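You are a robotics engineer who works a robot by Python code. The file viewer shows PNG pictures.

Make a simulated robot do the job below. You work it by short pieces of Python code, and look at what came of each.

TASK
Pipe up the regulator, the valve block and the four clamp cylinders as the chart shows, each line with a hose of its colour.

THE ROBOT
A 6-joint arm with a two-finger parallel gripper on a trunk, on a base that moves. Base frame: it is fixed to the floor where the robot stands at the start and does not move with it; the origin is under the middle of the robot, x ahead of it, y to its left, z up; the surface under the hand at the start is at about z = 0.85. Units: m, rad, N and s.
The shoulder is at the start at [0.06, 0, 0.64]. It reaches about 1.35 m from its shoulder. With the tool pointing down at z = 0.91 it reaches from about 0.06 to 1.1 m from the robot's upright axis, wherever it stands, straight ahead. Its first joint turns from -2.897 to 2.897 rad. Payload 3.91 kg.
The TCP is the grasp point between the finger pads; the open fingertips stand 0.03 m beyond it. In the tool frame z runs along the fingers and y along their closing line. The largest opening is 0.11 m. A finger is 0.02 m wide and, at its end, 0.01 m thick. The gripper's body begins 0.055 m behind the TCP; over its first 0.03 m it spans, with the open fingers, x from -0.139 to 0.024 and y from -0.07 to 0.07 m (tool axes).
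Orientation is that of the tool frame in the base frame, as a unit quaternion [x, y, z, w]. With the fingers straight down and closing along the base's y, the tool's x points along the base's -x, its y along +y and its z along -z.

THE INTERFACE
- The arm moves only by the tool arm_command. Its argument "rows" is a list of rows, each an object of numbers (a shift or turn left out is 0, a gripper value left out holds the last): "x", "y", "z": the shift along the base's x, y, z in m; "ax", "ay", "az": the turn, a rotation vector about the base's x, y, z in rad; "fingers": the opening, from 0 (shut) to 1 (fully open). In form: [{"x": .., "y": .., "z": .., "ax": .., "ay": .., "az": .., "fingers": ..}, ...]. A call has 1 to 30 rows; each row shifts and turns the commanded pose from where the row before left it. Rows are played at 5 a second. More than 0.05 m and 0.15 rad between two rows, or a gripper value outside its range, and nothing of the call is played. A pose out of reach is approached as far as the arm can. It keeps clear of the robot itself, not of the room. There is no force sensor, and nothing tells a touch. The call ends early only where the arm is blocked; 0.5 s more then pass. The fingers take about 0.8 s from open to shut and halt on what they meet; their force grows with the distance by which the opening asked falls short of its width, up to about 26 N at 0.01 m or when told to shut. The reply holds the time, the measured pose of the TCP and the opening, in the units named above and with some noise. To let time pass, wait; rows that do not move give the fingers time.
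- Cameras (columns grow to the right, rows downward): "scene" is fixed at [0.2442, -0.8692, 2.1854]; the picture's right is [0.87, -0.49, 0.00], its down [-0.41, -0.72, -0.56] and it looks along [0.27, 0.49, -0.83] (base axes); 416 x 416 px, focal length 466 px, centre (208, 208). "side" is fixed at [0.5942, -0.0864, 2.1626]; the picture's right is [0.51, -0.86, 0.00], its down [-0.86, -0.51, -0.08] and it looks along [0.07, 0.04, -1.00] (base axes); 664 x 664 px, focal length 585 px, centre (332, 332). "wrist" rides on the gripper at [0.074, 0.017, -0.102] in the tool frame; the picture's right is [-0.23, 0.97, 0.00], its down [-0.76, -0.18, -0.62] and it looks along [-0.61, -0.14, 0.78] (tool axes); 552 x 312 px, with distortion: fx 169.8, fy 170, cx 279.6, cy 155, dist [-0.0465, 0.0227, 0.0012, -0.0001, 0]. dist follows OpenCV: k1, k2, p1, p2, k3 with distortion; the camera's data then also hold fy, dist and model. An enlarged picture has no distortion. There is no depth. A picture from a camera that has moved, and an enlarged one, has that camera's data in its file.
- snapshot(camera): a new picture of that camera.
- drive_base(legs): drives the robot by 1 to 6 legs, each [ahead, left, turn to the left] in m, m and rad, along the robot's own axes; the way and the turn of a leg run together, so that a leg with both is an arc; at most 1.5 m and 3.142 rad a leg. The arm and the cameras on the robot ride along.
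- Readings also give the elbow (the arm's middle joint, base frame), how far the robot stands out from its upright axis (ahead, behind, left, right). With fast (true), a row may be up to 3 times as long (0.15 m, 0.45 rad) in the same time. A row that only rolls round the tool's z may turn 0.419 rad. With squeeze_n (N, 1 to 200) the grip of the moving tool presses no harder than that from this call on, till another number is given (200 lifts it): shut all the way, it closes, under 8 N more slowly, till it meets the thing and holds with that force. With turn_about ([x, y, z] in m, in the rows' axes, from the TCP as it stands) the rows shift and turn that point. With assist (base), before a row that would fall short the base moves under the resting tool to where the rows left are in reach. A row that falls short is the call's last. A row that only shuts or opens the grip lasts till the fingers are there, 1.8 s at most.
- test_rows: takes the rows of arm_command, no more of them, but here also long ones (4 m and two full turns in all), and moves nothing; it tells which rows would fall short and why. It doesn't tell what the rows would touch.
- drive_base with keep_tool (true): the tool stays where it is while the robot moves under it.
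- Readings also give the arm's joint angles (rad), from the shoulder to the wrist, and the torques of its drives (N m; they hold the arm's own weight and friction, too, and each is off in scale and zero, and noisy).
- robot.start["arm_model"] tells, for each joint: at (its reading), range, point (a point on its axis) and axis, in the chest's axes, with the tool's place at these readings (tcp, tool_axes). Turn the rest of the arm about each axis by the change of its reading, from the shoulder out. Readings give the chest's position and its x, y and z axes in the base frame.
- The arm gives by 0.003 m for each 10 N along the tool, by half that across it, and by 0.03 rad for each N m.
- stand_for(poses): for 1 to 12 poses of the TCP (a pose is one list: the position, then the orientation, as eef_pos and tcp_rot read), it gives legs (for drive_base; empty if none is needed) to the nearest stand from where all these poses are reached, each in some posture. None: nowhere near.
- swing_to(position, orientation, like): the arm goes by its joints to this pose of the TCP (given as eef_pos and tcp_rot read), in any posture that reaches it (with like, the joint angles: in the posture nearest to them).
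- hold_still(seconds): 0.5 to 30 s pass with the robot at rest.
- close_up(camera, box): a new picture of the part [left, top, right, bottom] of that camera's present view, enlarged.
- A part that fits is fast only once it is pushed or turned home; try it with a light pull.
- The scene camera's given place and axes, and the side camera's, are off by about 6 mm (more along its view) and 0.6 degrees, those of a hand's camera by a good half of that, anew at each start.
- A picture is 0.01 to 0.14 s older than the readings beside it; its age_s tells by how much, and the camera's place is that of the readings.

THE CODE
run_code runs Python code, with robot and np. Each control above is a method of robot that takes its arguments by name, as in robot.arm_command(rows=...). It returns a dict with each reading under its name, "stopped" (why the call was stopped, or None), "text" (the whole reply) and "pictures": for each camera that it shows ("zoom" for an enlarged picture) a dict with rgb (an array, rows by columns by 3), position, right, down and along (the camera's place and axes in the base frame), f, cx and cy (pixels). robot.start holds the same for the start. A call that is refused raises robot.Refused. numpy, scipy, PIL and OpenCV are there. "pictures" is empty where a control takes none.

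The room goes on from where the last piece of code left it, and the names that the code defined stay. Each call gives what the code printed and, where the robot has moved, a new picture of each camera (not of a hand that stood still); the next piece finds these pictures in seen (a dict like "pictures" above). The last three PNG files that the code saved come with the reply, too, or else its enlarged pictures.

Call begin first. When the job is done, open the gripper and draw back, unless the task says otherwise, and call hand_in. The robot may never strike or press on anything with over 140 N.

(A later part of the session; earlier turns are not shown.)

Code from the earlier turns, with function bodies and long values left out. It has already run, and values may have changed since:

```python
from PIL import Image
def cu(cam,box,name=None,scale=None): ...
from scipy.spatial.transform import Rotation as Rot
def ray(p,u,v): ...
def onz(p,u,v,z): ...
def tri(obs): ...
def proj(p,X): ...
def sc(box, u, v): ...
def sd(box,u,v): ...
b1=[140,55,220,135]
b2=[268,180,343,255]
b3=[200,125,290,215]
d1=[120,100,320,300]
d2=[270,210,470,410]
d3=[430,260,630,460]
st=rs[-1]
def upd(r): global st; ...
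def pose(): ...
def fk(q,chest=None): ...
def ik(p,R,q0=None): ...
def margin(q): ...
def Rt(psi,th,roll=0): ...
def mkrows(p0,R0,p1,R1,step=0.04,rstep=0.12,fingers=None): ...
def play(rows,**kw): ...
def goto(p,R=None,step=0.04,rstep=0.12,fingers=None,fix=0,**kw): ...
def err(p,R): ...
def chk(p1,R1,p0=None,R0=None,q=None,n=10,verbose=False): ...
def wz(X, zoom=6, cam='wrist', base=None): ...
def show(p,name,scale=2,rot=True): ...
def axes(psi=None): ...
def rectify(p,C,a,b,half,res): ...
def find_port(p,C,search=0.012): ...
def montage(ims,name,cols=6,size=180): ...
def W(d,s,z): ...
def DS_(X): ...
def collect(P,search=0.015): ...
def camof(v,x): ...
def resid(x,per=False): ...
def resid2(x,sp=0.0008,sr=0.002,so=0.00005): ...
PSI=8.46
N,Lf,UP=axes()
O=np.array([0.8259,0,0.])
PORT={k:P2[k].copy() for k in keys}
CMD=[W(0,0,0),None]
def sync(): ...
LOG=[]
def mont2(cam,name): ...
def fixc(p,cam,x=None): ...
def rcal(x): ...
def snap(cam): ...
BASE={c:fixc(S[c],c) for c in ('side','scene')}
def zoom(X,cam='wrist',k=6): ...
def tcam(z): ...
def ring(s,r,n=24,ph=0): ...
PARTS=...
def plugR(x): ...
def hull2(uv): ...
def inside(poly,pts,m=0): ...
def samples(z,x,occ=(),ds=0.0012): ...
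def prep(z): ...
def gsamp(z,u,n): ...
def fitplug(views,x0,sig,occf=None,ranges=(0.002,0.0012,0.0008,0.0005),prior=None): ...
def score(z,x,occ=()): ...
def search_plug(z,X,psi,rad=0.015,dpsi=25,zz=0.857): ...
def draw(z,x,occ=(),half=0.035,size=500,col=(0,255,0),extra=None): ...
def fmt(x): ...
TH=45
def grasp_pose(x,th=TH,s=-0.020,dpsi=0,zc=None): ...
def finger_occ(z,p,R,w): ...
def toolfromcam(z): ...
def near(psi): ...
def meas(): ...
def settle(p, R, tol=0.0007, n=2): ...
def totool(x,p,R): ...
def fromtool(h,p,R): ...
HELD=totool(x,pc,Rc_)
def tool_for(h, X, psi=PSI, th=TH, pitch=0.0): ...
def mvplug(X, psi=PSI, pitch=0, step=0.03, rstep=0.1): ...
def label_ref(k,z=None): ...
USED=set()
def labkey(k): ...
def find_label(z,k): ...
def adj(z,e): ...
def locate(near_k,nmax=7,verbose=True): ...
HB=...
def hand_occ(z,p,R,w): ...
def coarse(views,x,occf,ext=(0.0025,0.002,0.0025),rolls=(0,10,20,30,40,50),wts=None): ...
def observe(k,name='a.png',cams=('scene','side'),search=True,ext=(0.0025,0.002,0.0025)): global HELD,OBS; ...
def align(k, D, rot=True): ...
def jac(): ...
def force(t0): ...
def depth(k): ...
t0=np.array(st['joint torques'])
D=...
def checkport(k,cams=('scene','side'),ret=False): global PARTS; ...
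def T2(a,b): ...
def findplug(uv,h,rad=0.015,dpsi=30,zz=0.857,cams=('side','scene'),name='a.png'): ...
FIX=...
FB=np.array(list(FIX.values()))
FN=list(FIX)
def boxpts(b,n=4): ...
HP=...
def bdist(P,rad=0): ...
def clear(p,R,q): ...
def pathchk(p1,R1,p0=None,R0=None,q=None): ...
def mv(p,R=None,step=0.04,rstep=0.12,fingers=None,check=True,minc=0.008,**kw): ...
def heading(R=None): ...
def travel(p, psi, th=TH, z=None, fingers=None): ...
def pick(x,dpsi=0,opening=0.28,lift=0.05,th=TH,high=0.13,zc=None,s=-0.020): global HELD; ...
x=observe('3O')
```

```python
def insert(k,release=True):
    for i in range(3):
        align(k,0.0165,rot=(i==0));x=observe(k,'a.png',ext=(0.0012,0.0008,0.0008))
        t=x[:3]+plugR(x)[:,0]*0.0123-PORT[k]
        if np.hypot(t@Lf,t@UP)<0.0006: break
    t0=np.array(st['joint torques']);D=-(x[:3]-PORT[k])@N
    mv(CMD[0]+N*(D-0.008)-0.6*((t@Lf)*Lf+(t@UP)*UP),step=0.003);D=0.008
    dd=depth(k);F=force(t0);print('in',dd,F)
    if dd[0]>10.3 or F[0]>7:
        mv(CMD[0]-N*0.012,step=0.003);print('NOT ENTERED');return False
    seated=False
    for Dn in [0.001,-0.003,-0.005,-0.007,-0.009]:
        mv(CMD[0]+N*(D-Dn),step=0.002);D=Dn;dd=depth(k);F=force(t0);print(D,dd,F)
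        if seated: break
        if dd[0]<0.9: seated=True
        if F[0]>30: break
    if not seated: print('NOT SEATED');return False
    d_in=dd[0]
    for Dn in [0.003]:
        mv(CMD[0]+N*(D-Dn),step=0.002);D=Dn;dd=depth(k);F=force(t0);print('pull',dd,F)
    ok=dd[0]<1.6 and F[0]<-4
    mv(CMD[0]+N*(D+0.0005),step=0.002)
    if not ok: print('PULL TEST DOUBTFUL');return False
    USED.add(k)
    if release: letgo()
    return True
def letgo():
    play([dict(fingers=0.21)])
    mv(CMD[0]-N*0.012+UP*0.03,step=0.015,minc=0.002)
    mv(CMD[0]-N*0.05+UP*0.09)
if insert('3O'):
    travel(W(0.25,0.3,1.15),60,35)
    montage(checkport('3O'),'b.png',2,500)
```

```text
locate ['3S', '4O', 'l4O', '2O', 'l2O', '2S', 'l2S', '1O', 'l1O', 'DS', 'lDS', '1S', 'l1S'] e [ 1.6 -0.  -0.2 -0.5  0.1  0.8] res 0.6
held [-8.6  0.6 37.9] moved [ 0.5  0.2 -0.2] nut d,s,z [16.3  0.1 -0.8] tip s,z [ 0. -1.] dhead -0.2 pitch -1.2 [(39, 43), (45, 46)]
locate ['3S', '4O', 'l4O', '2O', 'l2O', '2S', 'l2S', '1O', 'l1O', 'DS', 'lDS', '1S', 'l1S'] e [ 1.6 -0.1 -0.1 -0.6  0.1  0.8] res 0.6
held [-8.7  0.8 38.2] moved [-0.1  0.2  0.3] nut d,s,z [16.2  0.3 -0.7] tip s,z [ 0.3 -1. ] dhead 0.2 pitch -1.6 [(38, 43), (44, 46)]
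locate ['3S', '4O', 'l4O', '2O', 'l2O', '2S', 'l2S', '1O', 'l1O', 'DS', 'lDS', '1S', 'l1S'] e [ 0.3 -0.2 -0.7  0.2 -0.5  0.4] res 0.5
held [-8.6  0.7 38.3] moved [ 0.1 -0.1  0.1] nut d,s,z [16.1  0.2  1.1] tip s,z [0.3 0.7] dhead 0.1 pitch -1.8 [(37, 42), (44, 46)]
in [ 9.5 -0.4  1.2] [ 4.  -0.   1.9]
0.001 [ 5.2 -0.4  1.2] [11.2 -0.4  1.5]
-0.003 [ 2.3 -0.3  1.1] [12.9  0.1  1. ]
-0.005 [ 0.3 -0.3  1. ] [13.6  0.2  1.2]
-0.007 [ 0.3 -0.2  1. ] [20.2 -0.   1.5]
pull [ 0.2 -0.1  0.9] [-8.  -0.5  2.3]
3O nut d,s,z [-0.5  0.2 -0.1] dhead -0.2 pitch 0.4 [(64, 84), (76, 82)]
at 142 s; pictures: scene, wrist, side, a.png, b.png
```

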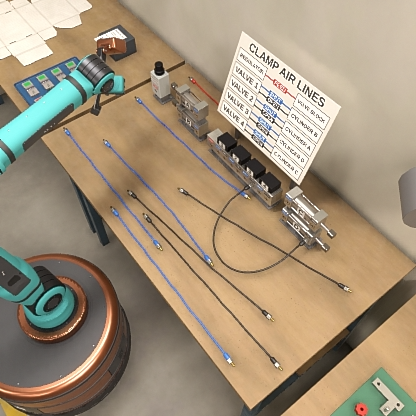

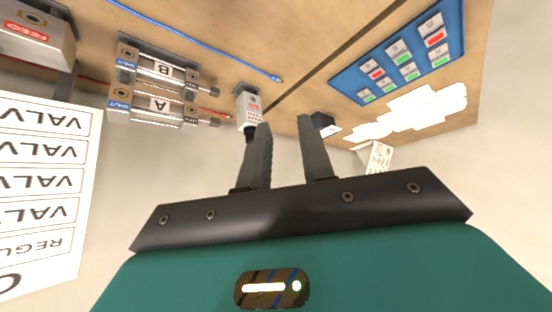

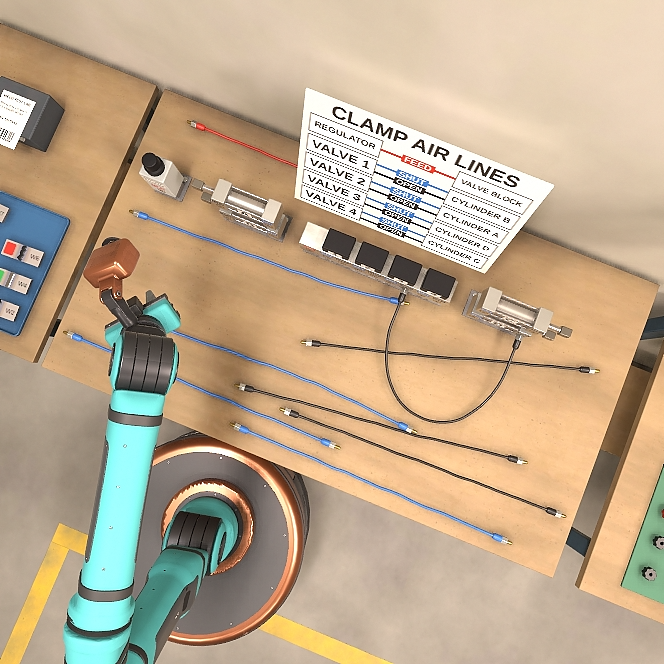

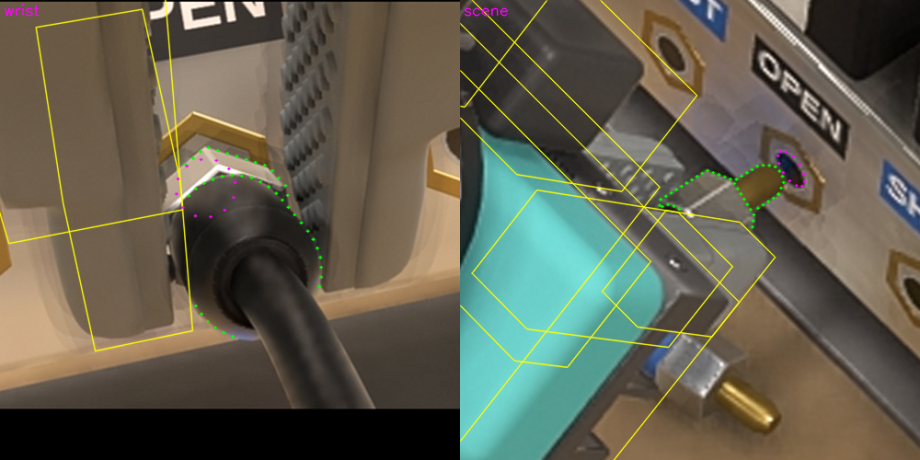

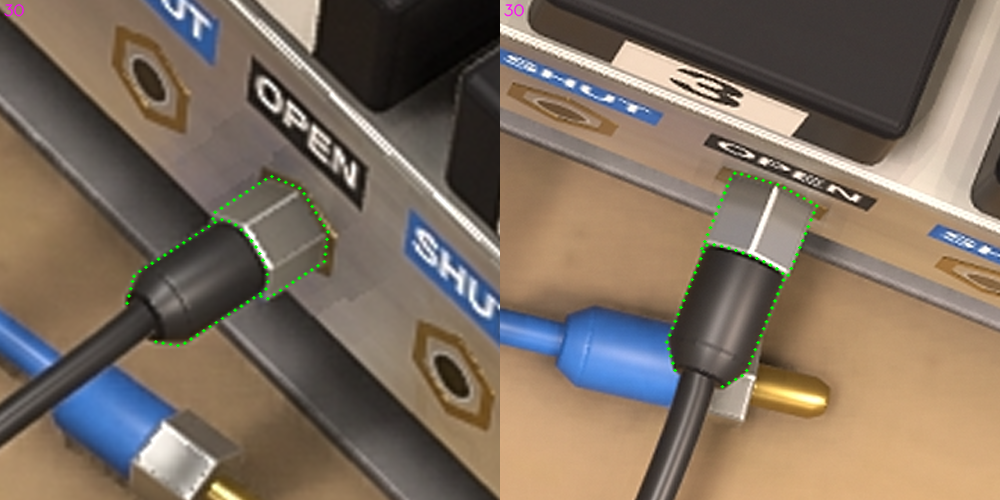

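```python
def insert(k,release=True):
    for i in range(4):
        if i:
            mv(CMD[0]-N*0.012,step=0.006);OBS['p']=OBS['p']-N*0.012;OBS['x']=OBS['x']-np.r_[N*0.012,0,0,0]
        align(k,0.0165,rot=(i==0));x=observe(k,'a.png',ext=(0.0012,0.0008,0.0008))
        t=x[:3]+plugR(x)[:,0]*0.0123-PORT[k]
        if np.hypot(t@Lf,t@UP)<0.0007: break
    t0=np.array(st['joint torques']);D=-(x[:3]-PORT[k])@N
    mv(CMD[0]+N*(D-0.008)-0.7*((t@Lf)*Lf+(t@UP)*UP),step=0.003);D=0.008
    dd=depth(k);F=force(t0);print('in',dd,F)
    if dd[0]>10.5 or F[0]>8:
        mv(CMD[0]-N*0.012,step=0.003);print('NOT ENTERED');return False
    seated=False
    for Dn in [0.001,-0.003,-0.005,-0.007,-0.009]:
        mv(CMD[0]+N*(D-Dn),step=0.002);D=Dn;dd=depth(k);F=force(t0);print(D,dd,F)
        if seated: break
        if dd[0]<0.9: seated=True
        if F[0]>30: break
    if not seated: print('NOT SEATED');return False
    for Dn in [0.003]:
        mv(CMD[0]+N*(D-Dn),step=0.002);D=Dn;dd=depth(k);F=force(t0);print('pull',dd,F)
    ok=dd[0]<1.6 and F[0]<-4
    mv(CMD[0]+N*(D+0.0005),step=0.002)
    if not ok: print('PULL TEST DOUBTFUL');return False
    USED.add(k)
    if release: letgo()
    return True
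travel(W(0.25,0.1,1.15),40,35)
x=findplug((138,214),100)
pg,Rg=grasp_pose(x,dpsi=-13);q,e=ik(pg,Rg);print(clear(pg,Rg,q),q)
pick(x,dpsi=-13)
mvplug(W(0.2,0.5,1.0),75)
mvplug(W(0.33,0.46,1.17),60)
```

```text
7.4 [0.6908 0.4908 0.8559] dsz [0.0614 0.5053 0.8559] head 100.7 pitch 1.7 roll 33 [(104, 108)]
(np.float64(0.012381867702915942), 'reg', 'hand') [-0.4631  0.2367  0.      1.7561  0.8849  0.9261 -1.542 ]
grasp err [ 0.5 -0.5 -1. ] width 0.0151
lifted, width 0.0151
at 157 s; pictures: scene, wrist, side, a.png
```

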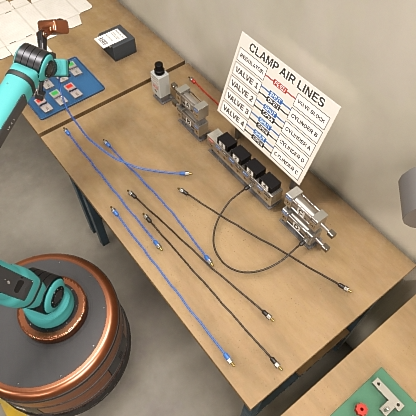

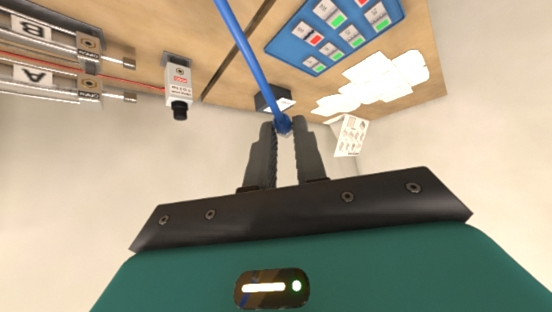

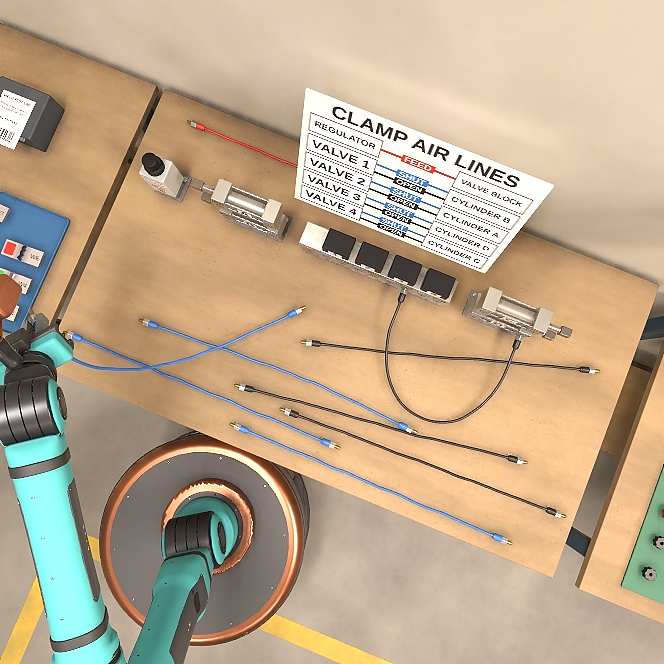

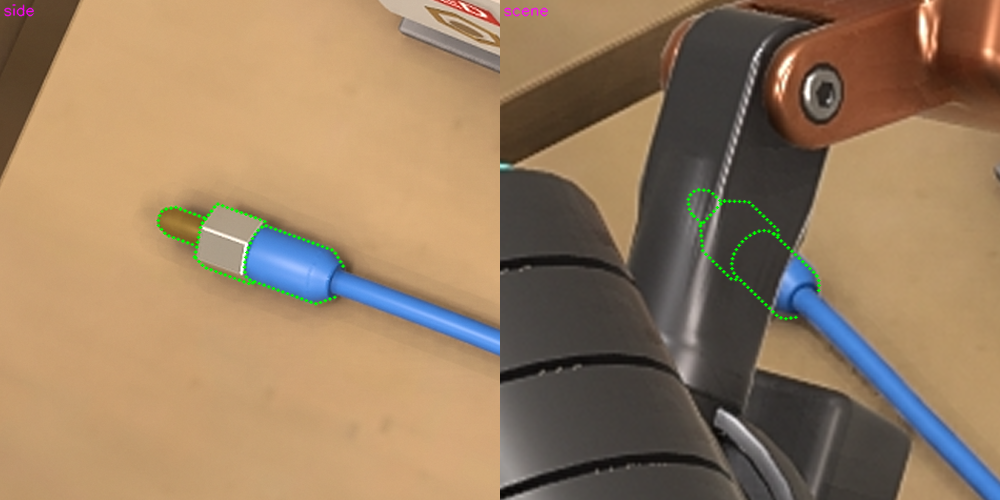

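```python
mvplug(W(0.2,0.3,1.14),45)
im1=snap('side')['rgb']
mvplug(W(0.13,0.21,1.03),25)
im2=snap('side')['rgb']
Image.fromarray(np.hstack([im1[100:560,60:520],im2[100:560,60:520]])).save('a.png')
```

```text
at 161 s; pictures: scene, wrist, side, a.png
```

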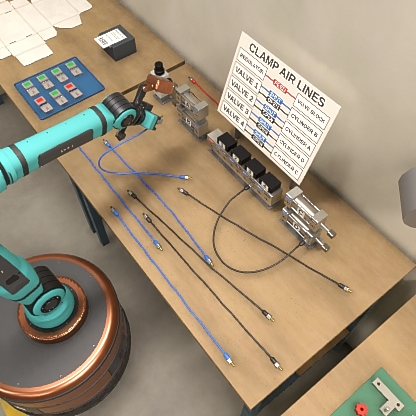

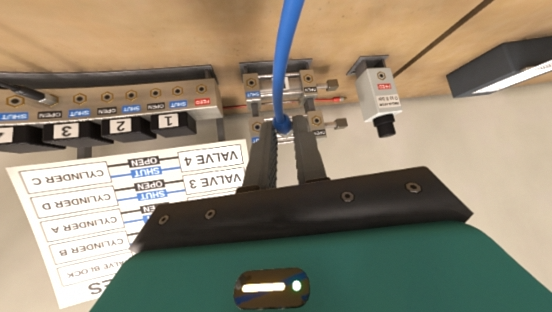

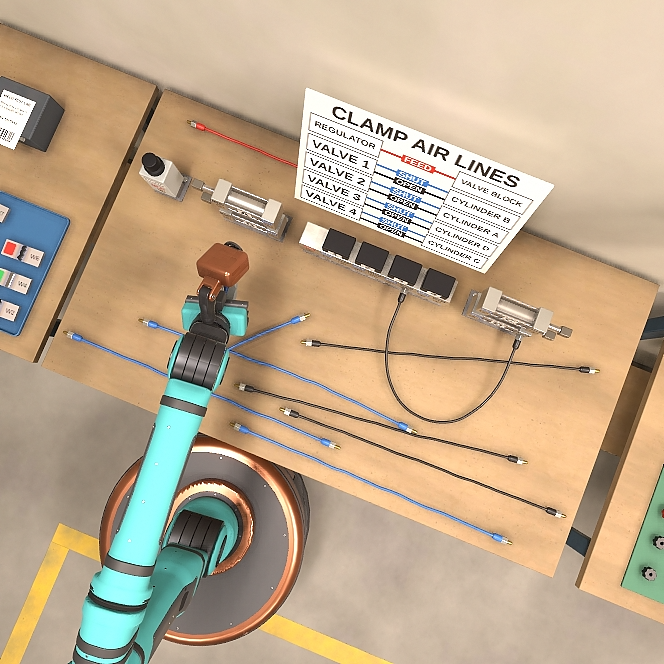

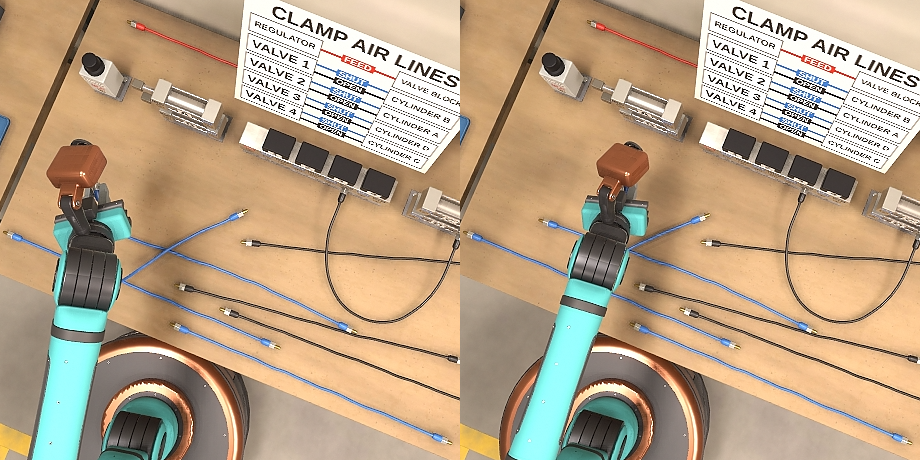

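```python
mvplug(W(0.09,0.19,0.93),10)
mvplug(PORT['BS']-N*0.03,step=0.02)
x=observe('BS')
```

```text
new label F
new label BO
locate ['F', 'BO', '1S', 'l1S', '1O', 'l1O', '2S', 'l2S', '2O', 'l2O', '3S', 'l3S'] e [-1.3  0.7  0.1 -0.5  0.5 -0.3] res 1.0
held [-7.5  0.4 38.3] moved [ 1.3 -0.2 -1.9] nut d,s,z [33.7  0.4  0.6] tip s,z [0.3 0.6] dhead -0.4 pitch -0.3 [(39, 46), (36, 38)]
at 165 s; pictures: scene, wrist, side, a.png
```

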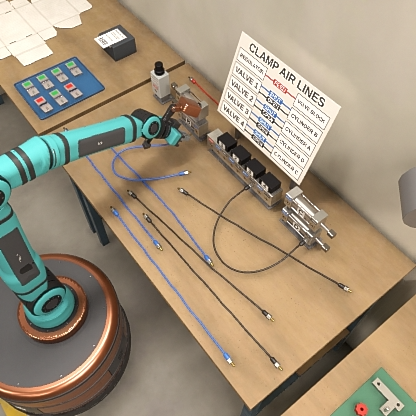

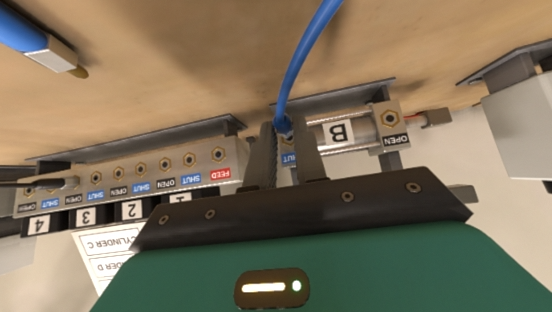

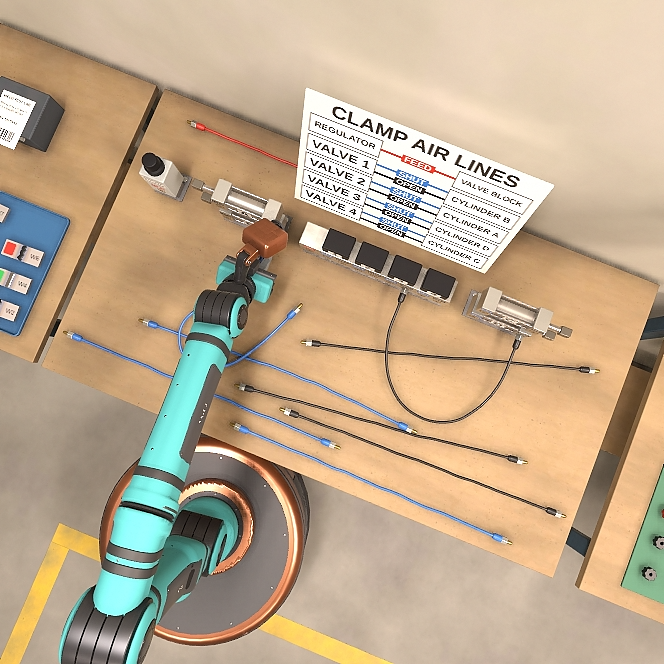

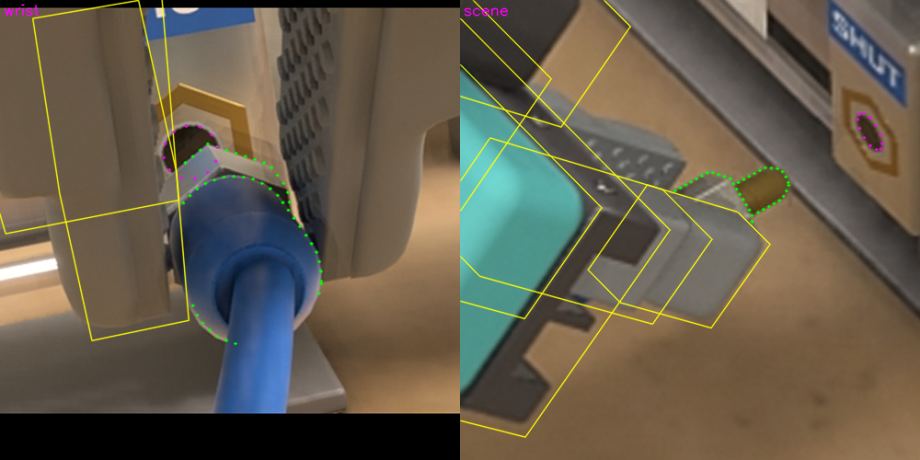

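```python
PARK=lambda: travel(W(0.30,0.42,1.22),50,30)
if insert('BS'):
    PARK()
    montage(checkport('BS'),'b.png',2,400)
```

```text
locate ['F', 'lF', 'BO', 'lBO', '1S', 'l1S', '1O', 'l1O', '2S', 'l2S', '2O', 'l2O', '3S', 'l3S'] e [-0.7  0.  -0.  -0.2 -0.3  0.9] res 1.0
held [-7.1  0.3 38.2] moved [ 0.4 -0.1 -0. ] nut d,s,z [17.1 -1.2  0.2] tip s,z [-1.4  0.1] dhead -0.7 pitch -0.7 [(43, 45), (33, 37)]
locate ['F', 'lF', 'BO', 'lBO', '1S', 'l1S', '1O', 'l1O', '2S', 'l2S', '2O', 'l2O', '3S', 'l3S'] e [-0.9  0.3 -0.5 -0.2  0.1  0.3] res 0.9
held [-7.4  0.4 38.2] moved [-0.3  0.1  0. ] nut d,s,z [16.7  0.4  0.5] tip s,z [0.2 0.3] dhead -0.7 pitch -0.8 [(40, 45), (36, 37)]
in [ 9.  -0.1  0.4] [5.4 0.9 0.3]
0.001 [ 4.6 -0.1  0.4] [12.   2.1  0.8]
-0.003 [ 0.3 -0.1  0.4] [10.8  2.   1.2]
-0.005 [ 0.1 -0.1  0.3] [15.1  2.2  1.2]
pull [ 0.1 -0.1  0.2] [-9.6  1.6 -1.1]
BS nut d,s,z [-0.5  0.1 -0.1] dhead -0.9 pitch 0.1 [(66, 84), (77, 83)]
at 179 s; pictures: scene, wrist, side, a.png, b.png
```

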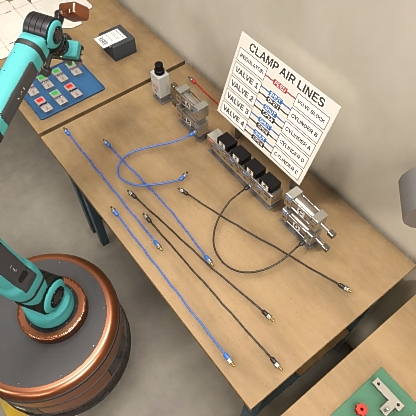

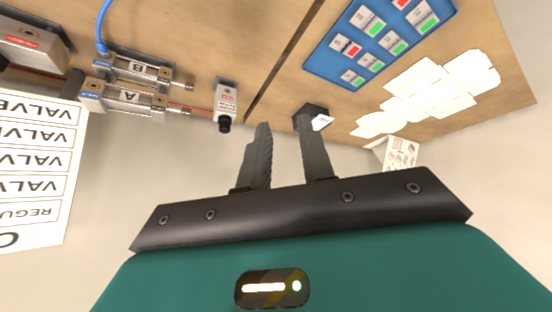

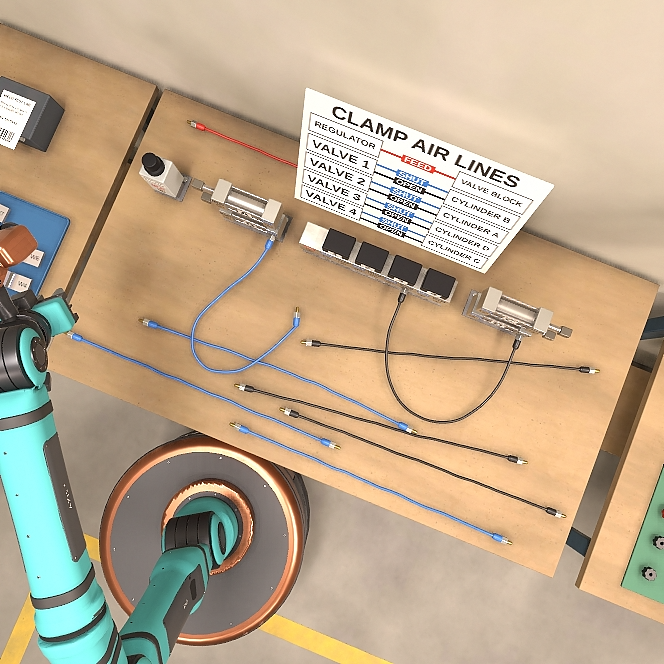

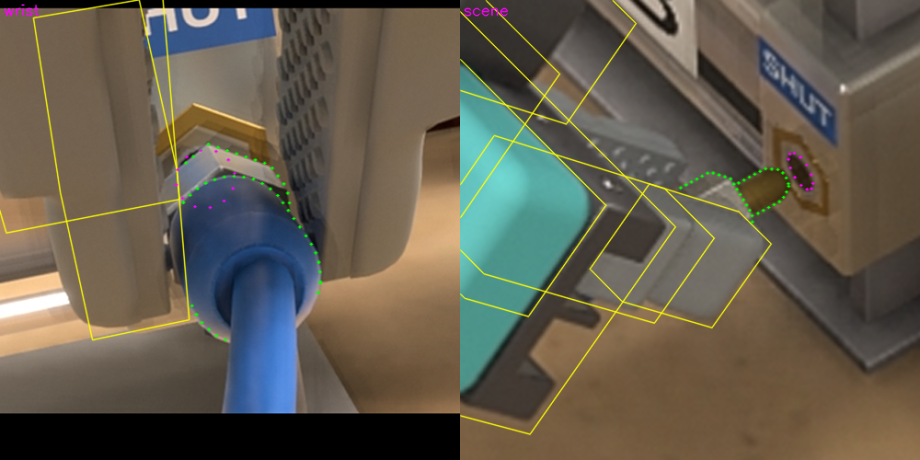

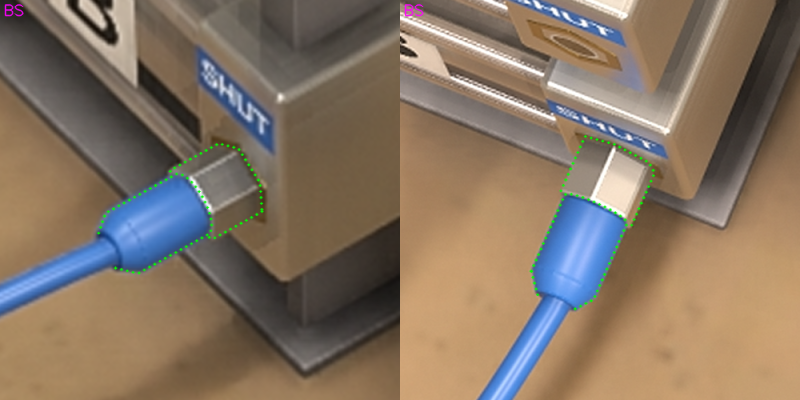

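```python
x=findplug((297,313),28)
```

```text
8.0 [0.6837 0.0557 0.8578] dsz [0.1325 0.076  0.8578] head 23.2 pitch 2.2 roll 8 [(88, 107), (79, 102)]
at 179 s; pictures: a.png
```

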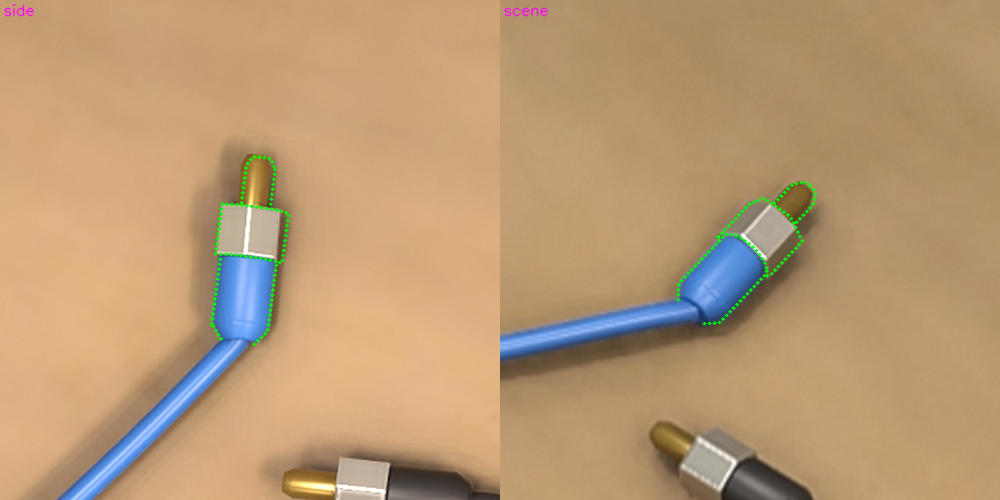

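```python
x[3]=np.radians(25.5)
pick(x,opening=0.26,high=0.15)
mvplug(PORT['1S']-N*0.08+UP*0.008)
mvplug(PORT['1S']-N*0.03,step=0.02)
x=observe('1S','c.png')
if insert('1S'):
    PARK()
    montage(checkport('1S'),'b.png',2,400)
```

```text
grasp err [-1.2 -0.8  0. ] width 0.0147
lifted, width 0.0147
locate ['F', '2S', '2O', 'l2O', 'lBS', '3S', 'l3S', 'l3O', 'l4S'] e [ 1.   0.4 -0.4  0.2  0.1  0. ] res 0.7
held [-9.4  0.5 40.4] moved [ 0.6 -0.1  0.3] nut d,s,z [32.3 -1.   1.1] tip s,z [-1.1  0.9] dhead -0.3 pitch -1.1 [(38, 43), (42, 44)]
locate ['F', '2S', 'l2S', '2O', 'l2O', 'lBS', '3S', 'l3S', 'l3O', 'l4S'] e [-1.1  0.6 -0.6 -0.1 -0.3 -0.6] res 0.8
held [-9.3  0.6 40.4] moved [ 0.1  0.2 -0.1] nut d,s,z [16.6  0.6 -0.7] tip s,z [ 0.7 -0.9] dhead 0.4 pitch -0.9 [(40, 44), (41, 45)]
locate ['F', '2S', 'l2S', '2O', 'l2O', 'lBS', '3S', 'l3S', 'l3O', 'l4S'] e [ 0.6  0.   0.1 -0.2 -0.8  0.6] res 0.7
held [-9.3  0.5 40.5] moved [ 0.  -0.1  0.1] nut d,s,z [16.7  0.3  0.1] tip s,z [ 0.4 -0.2] dhead 0.2 pitch -1.3 [(37, 44), (41, 44)]
in [ 9.1 -0.3  0.2] [4.6 0.7 1.2]
0.001 [ 4.8 -0.3  0.2] [11.8 -0.3  0.9]
-0.003 [ 0.6 -0.3  0.1] [10.2  0.9  1.5]
-0.005 [ 0.  -0.3  0.1] [14.5  0.7  2.2]
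pull [-0.  -0.3  0. ] [-8.  -0.2 -0.3]
1S nut d,s,z [-0.2  0.1 -0.2] dhead 0.1 pitch 0.2 [(73, 82), (76, 82)]
at 204 s; pictures: scene, wrist, side, c.png, a.png, b.png
```

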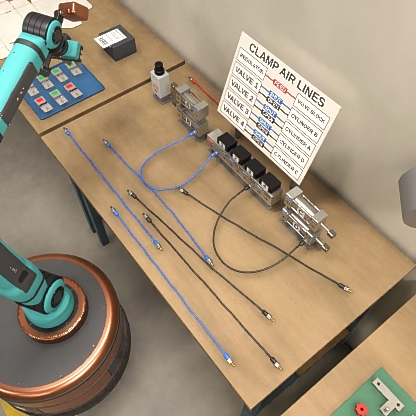

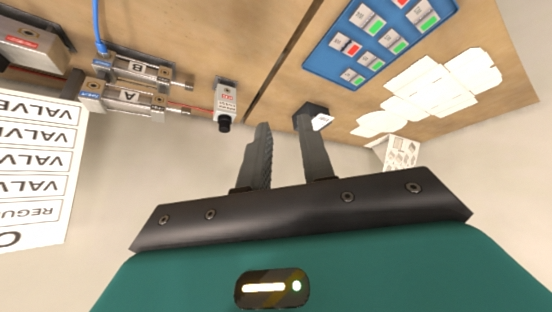

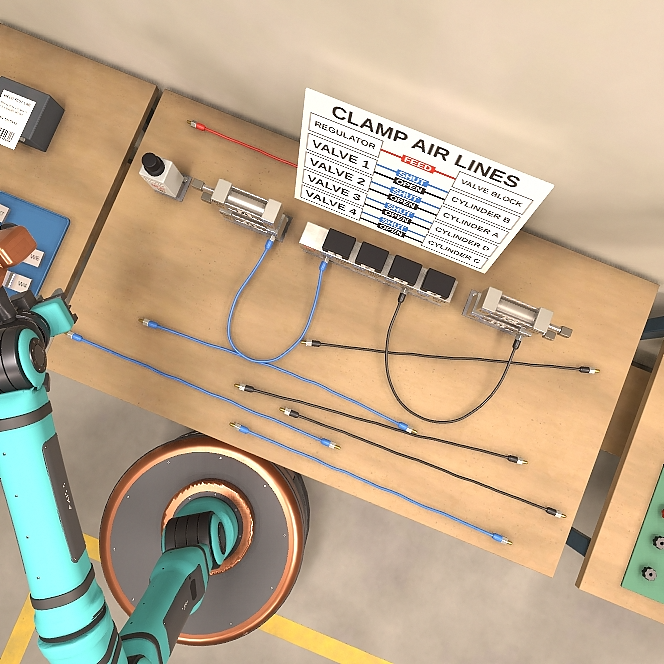

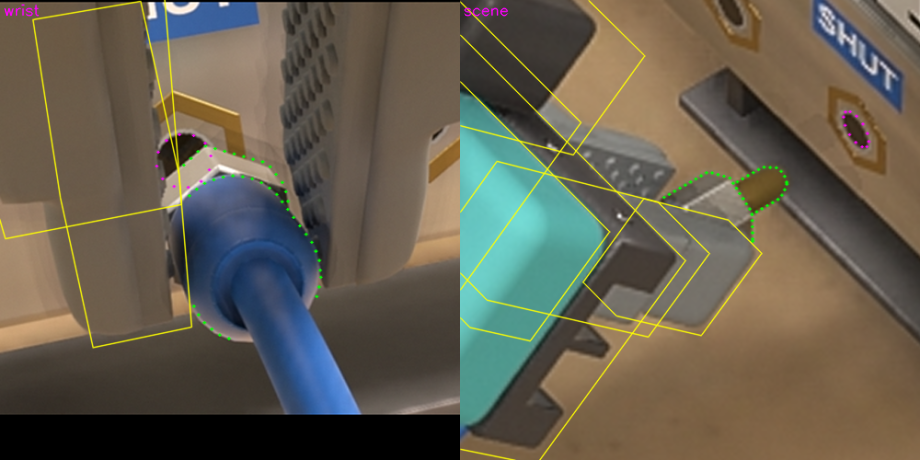

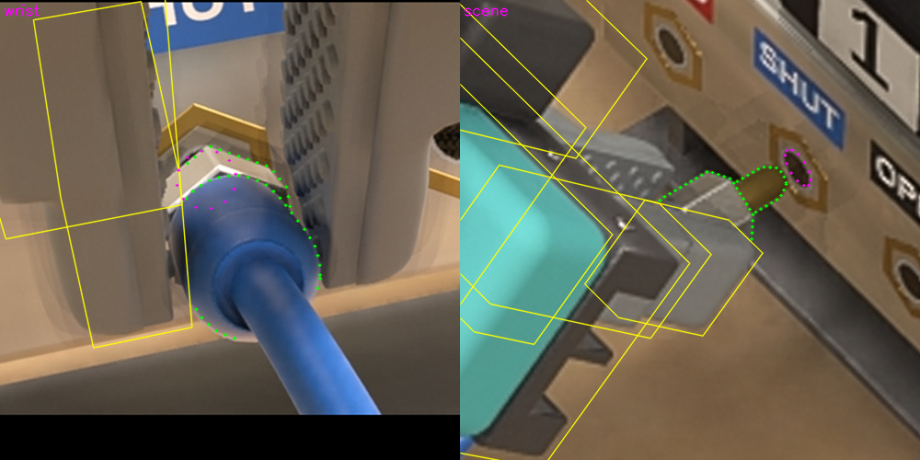

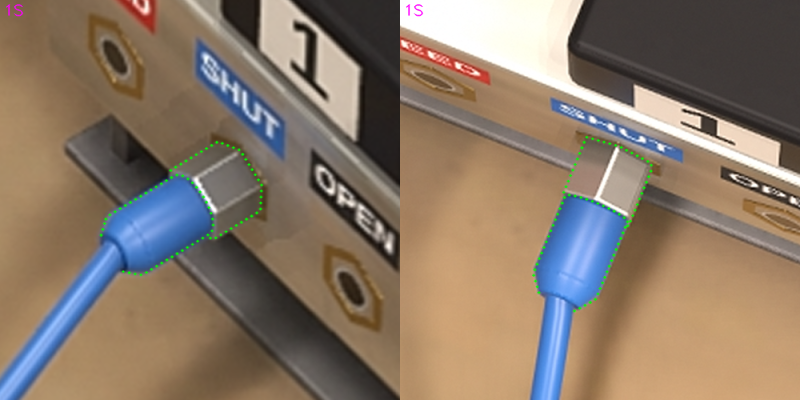

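```python
x=findplug((308,343),114)
pick(x,opening=0.26)
mvplug(W(0.22,0.15,1.0),105)
mvplug(W(0.27,0.3,1.08),90)
im1=snap('side')['rgb']
mvplug(W(0.31,0.40,1.17),65)
```

```text
7.1 [0.6361 0.0047 0.8565] dsz [0.1871 0.0325 0.8565] head 114.1 pitch 0.9 roll 24 [(103, 105), (91, 105)]
grasp err [ 0.  -0.2  0.8] width 0.015
lifted, width 0.015
at 218 s; pictures: scene, wrist, side, a.png
```

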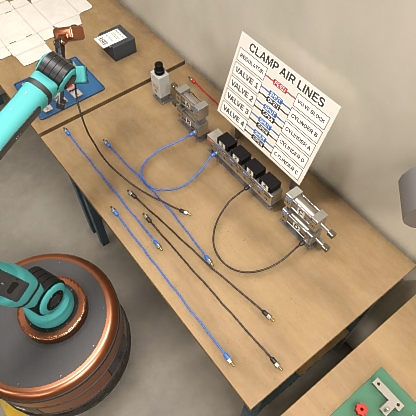

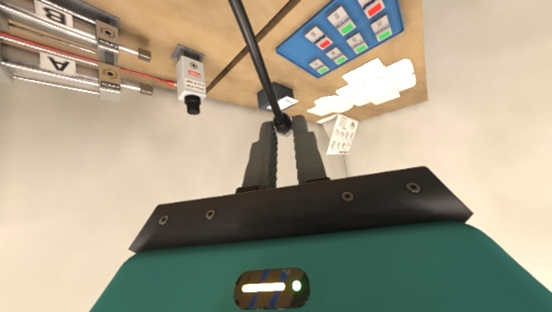

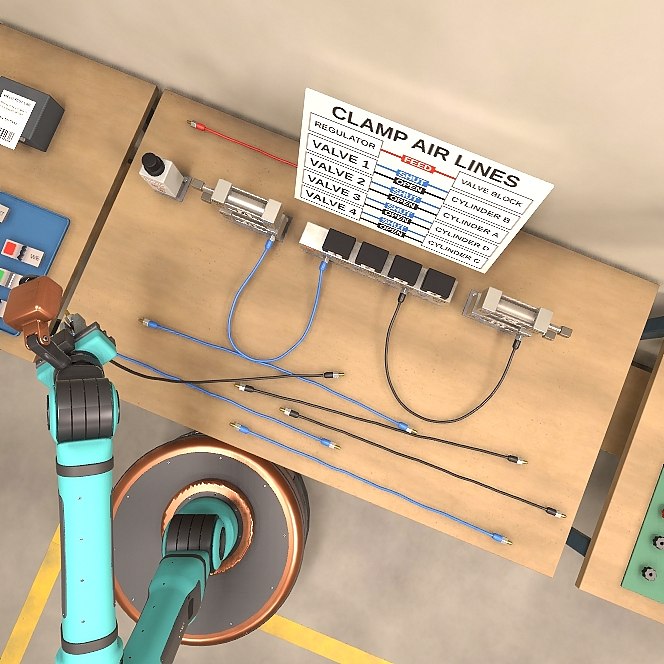

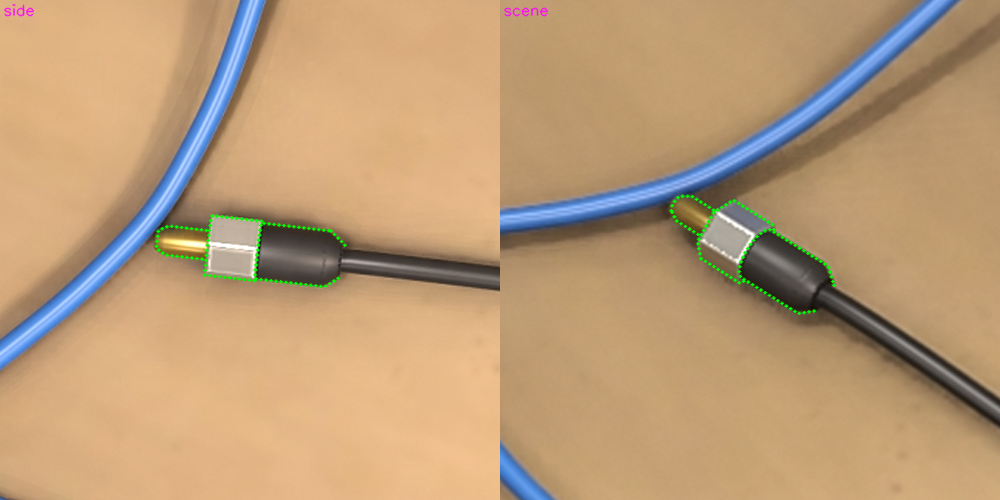

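```python
mvplug(W(0.2,0.33,1.12),50)
mvplug(W(0.12,0.30,1.0),25)
mvplug(PORT['BO']-N*0.07+UP*0.015)
mvplug(PORT['BO']-N*0.03,step=0.02)
x=observe('BO','c.png')
```

```text
new label R
locate ['lBS', 'R', 'F', 'lF', 'l1S', 'l1O'] e [ 0.4 -0.2  0.8  0.2  0.8  0.4] res 0.6
held [-7.8  0.5 40.3] moved [-0.3 -0.1 -0.5] nut d,s,z [31.1  0.7  3.3] tip s,z [0.6 3.2] dhead -0.2 pitch -0.1 [(36, 43), (37, 40), (10, 44)]
at 224 s; pictures: scene, wrist, side, c.png
```

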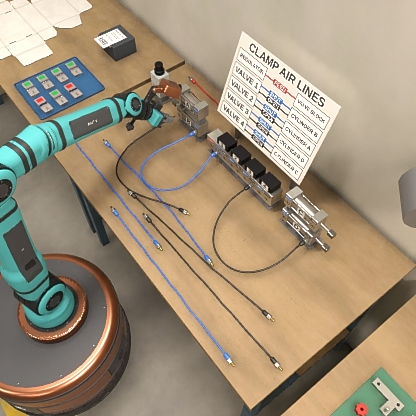

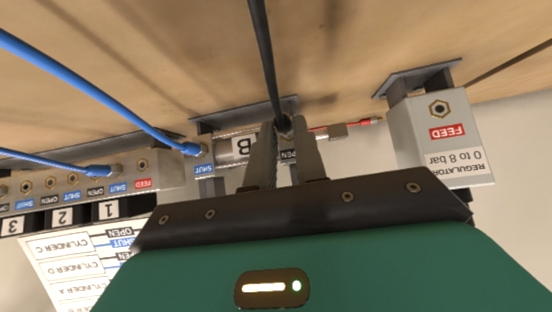

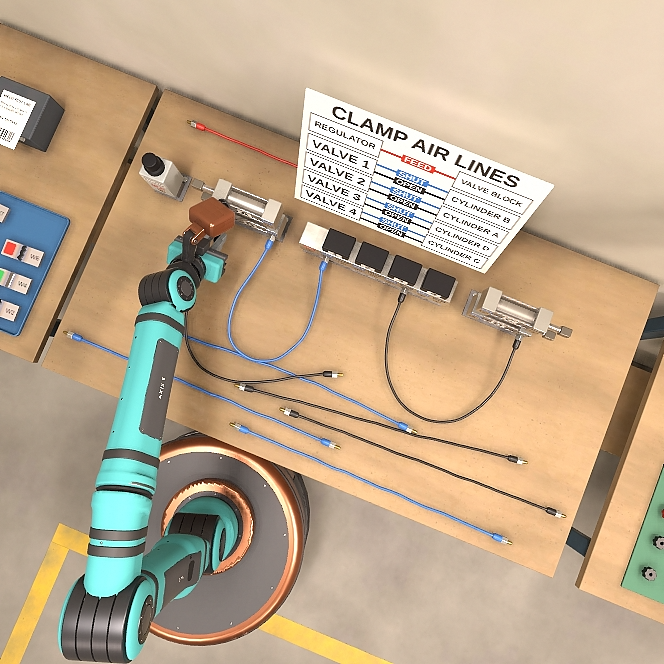

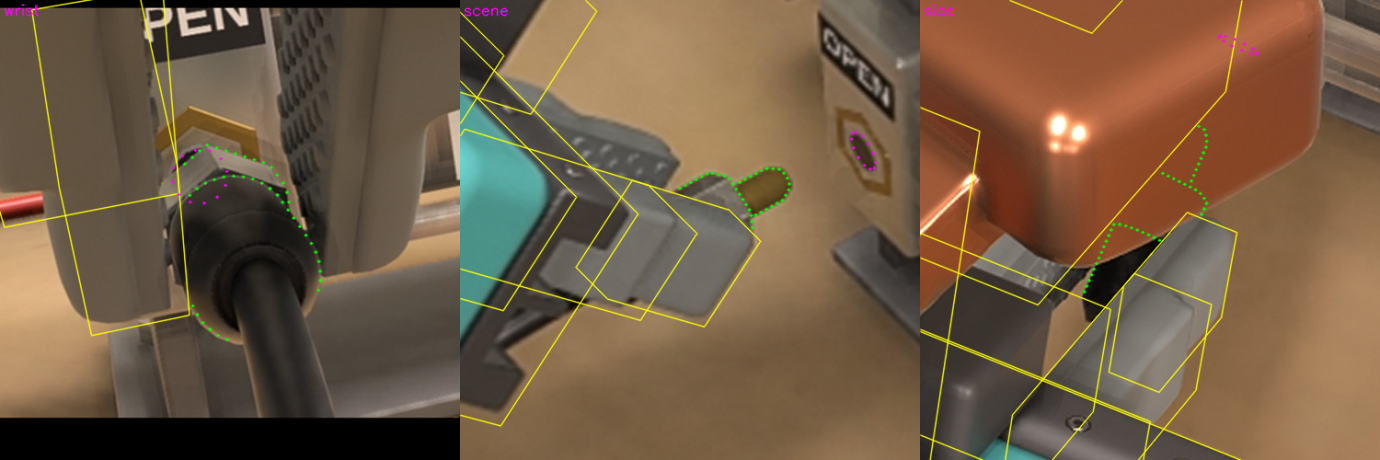

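```python
HB[3]=((-.142,-.092),(-.06,.03),(-.125,-.046));HB[4]=((-.15,-.13),(-.05,.02),(-.10,-.05))
HP=np.vstack([boxpts(b) for b in [((-.024,.024),(-.056,.056),(-.11,-.055)),((-.047,-.024),(-.025,.025),(-.097,-.058)),((-.138,-.104),(-.056,.028),(-.11,-.05)),((-.138,-.092),(-.056,.028),(-.125,-.085)),((-.11,-.03),(-.03,.015),(-.145,-.11)),((.066,.096),(0,.034),(-.135,-.108)),((-.035,.035),(-.035,.035),(-.17,-.11))]])
if insert('BO'):
    PARK()
    montage(checkport('BO'),'b.png',2,400)
    x=findplug((336,375),-62,name='c.png')
```

```text
locate ['lBS', 'R', 'lR', 'F', 'lF', 'l1S', 'l1O'] e [ 0.5  0.3  0.6  0.2  0.4 -0. ] res 0.5
held [-7.7  0.3 40.4] moved [ 0.  -0.1  0.1] nut d,s,z [16.4 -0.  -0.9] tip s,z [-0.1 -0.9] dhead -0.5 pitch -0.2 [(39, 45), (36, 38)]
locate ['lBS', 'R', 'lR', 'F', 'lF', 'l1S', 'l1O'] e [-1.1  0.9  0.7 -0.4 -0.1 -1.1] res 0.6
held [-7.1  0.3 39.5] moved [ 0.7 -0.1 -0.9] nut d,s,z [17.9 -0.3 -0.2] tip s,z [-0.6 -0.3] dhead -1.0 pitch -0.7 [(35, 44), (36, 38)]
in [10.  -0.4  0.3] [3.7 1.7 1.8]
0.001 [ 5.3 -0.3  0.4] [10.1  1.9  3.5]
-0.003 [ 1.  -0.5  0.3] [9.8 2.5 4.3]
-0.005 [ 0.9 -0.4  0.4] [17.6  2.5  3.7]
-0.007 [ 0.9 -0.5  0.4] [22.1  2.8  4.2]
-0.009 [-0.3 -0.2  0.3] [24.1  3.9  4.4]
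pull [-0.3 -0.4  0.1] [-11.6   1.1   1.6]
BO nut d,s,z [-0.2 -0.1 -0.1] dhead -0.5 pitch 0.8 [(67, 85), (78, 85)]
7.7 [ 0.6102 -0.0912  0.8565] dsz [ 0.2268 -0.0585  0.8565] head -62.0 pitch 0.8 roll 31 [(102, 104), (77, 107)]
at 239 s; pictures: scene, wrist, side, a.png, b.png, c.png
```

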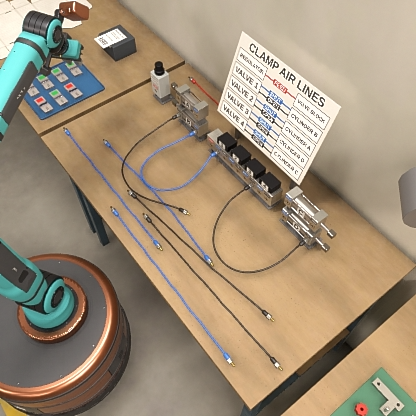

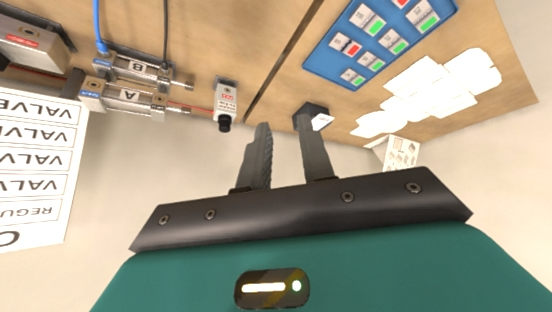

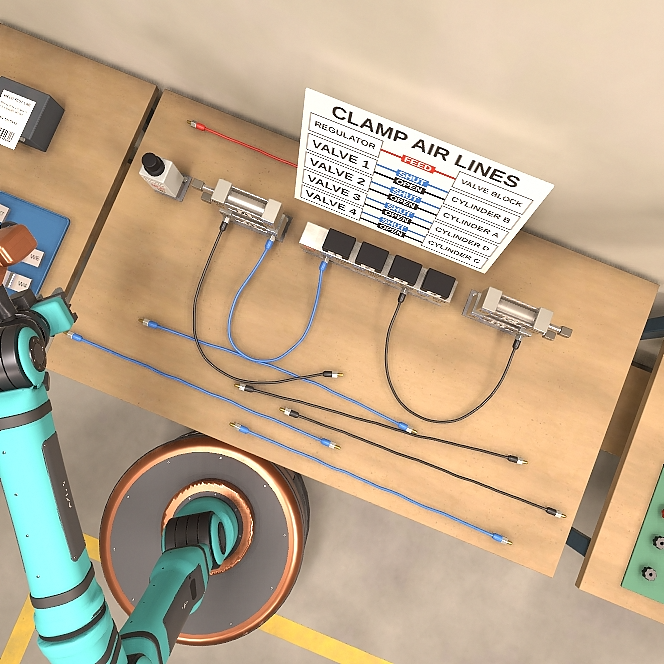

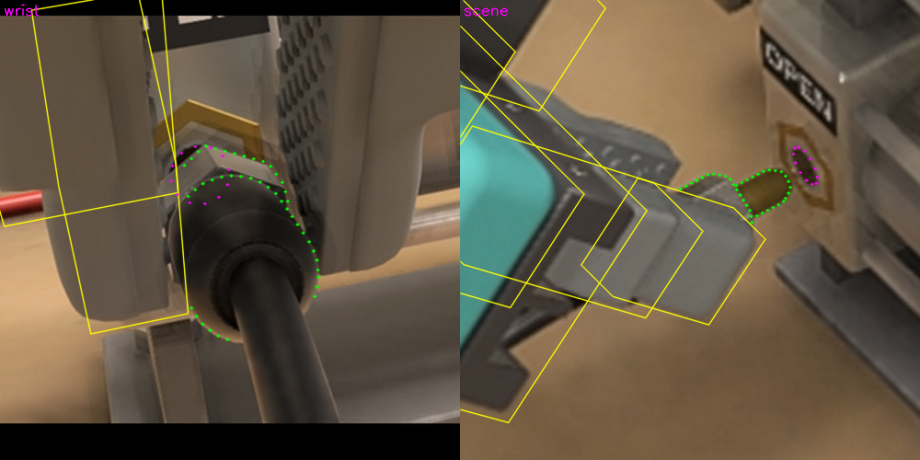

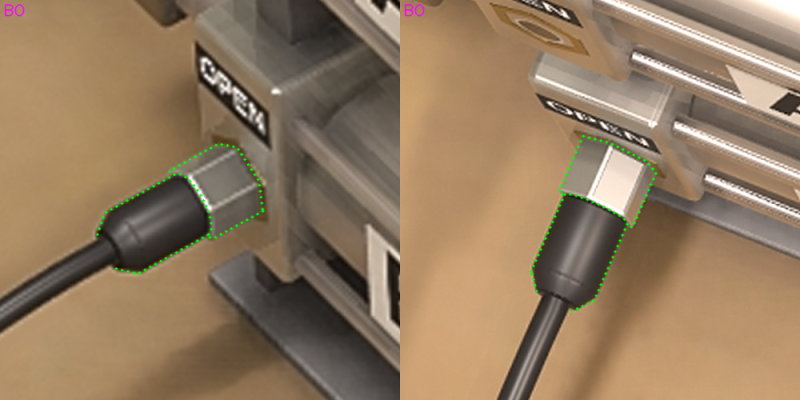

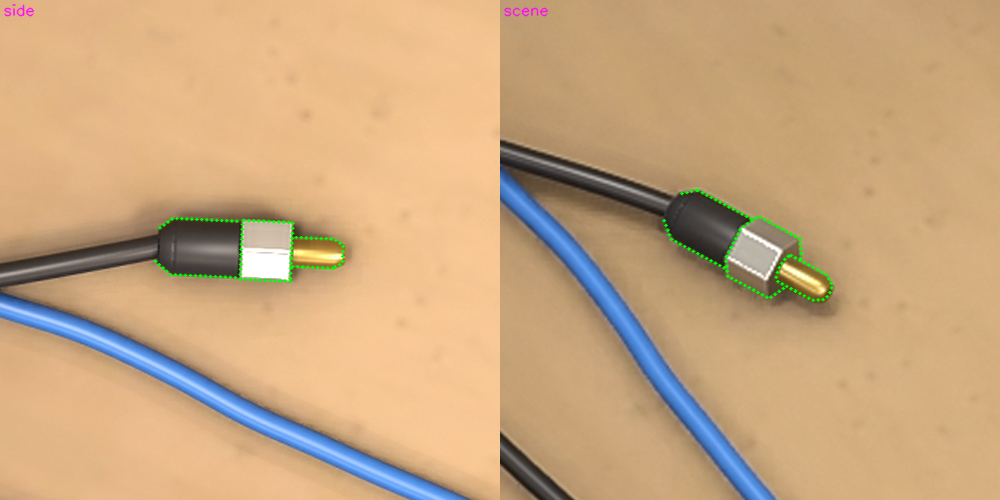

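```python
travel(W(0.25,0.05,1.1),-10,40)
pick(x,opening=0.24)
mvplug(W(0.16,-0.03,0.925),-30)
mvplug(PORT['1O']-N*0.08+UP*0.012)
mvplug(PORT['1O']-N*0.045,step=0.02)
x=observe('1O','c.png')
```

```text
grasp err [-1.4 -0.3  0.2] width 0.0152
lifted, width 0.0152
locate ['2O', 'F', 'lF', '3S', 'l3S', 'l3O', 'lBS', 'l4S', '4O', 'l4O'] e [-0.8 -0.5  0.1  0.6 -0.1  0.7] res 0.6
held [-9.   0.3 41.4] moved [-0.8 -0.3  0.9] nut d,s,z [45.8 -0.6  2.2] tip s,z [-0.7  1.9] dhead -0.4 pitch -1.0 [(37, 44), (43, 47)]
at 254 s; pictures: scene, wrist, side, c.png
```

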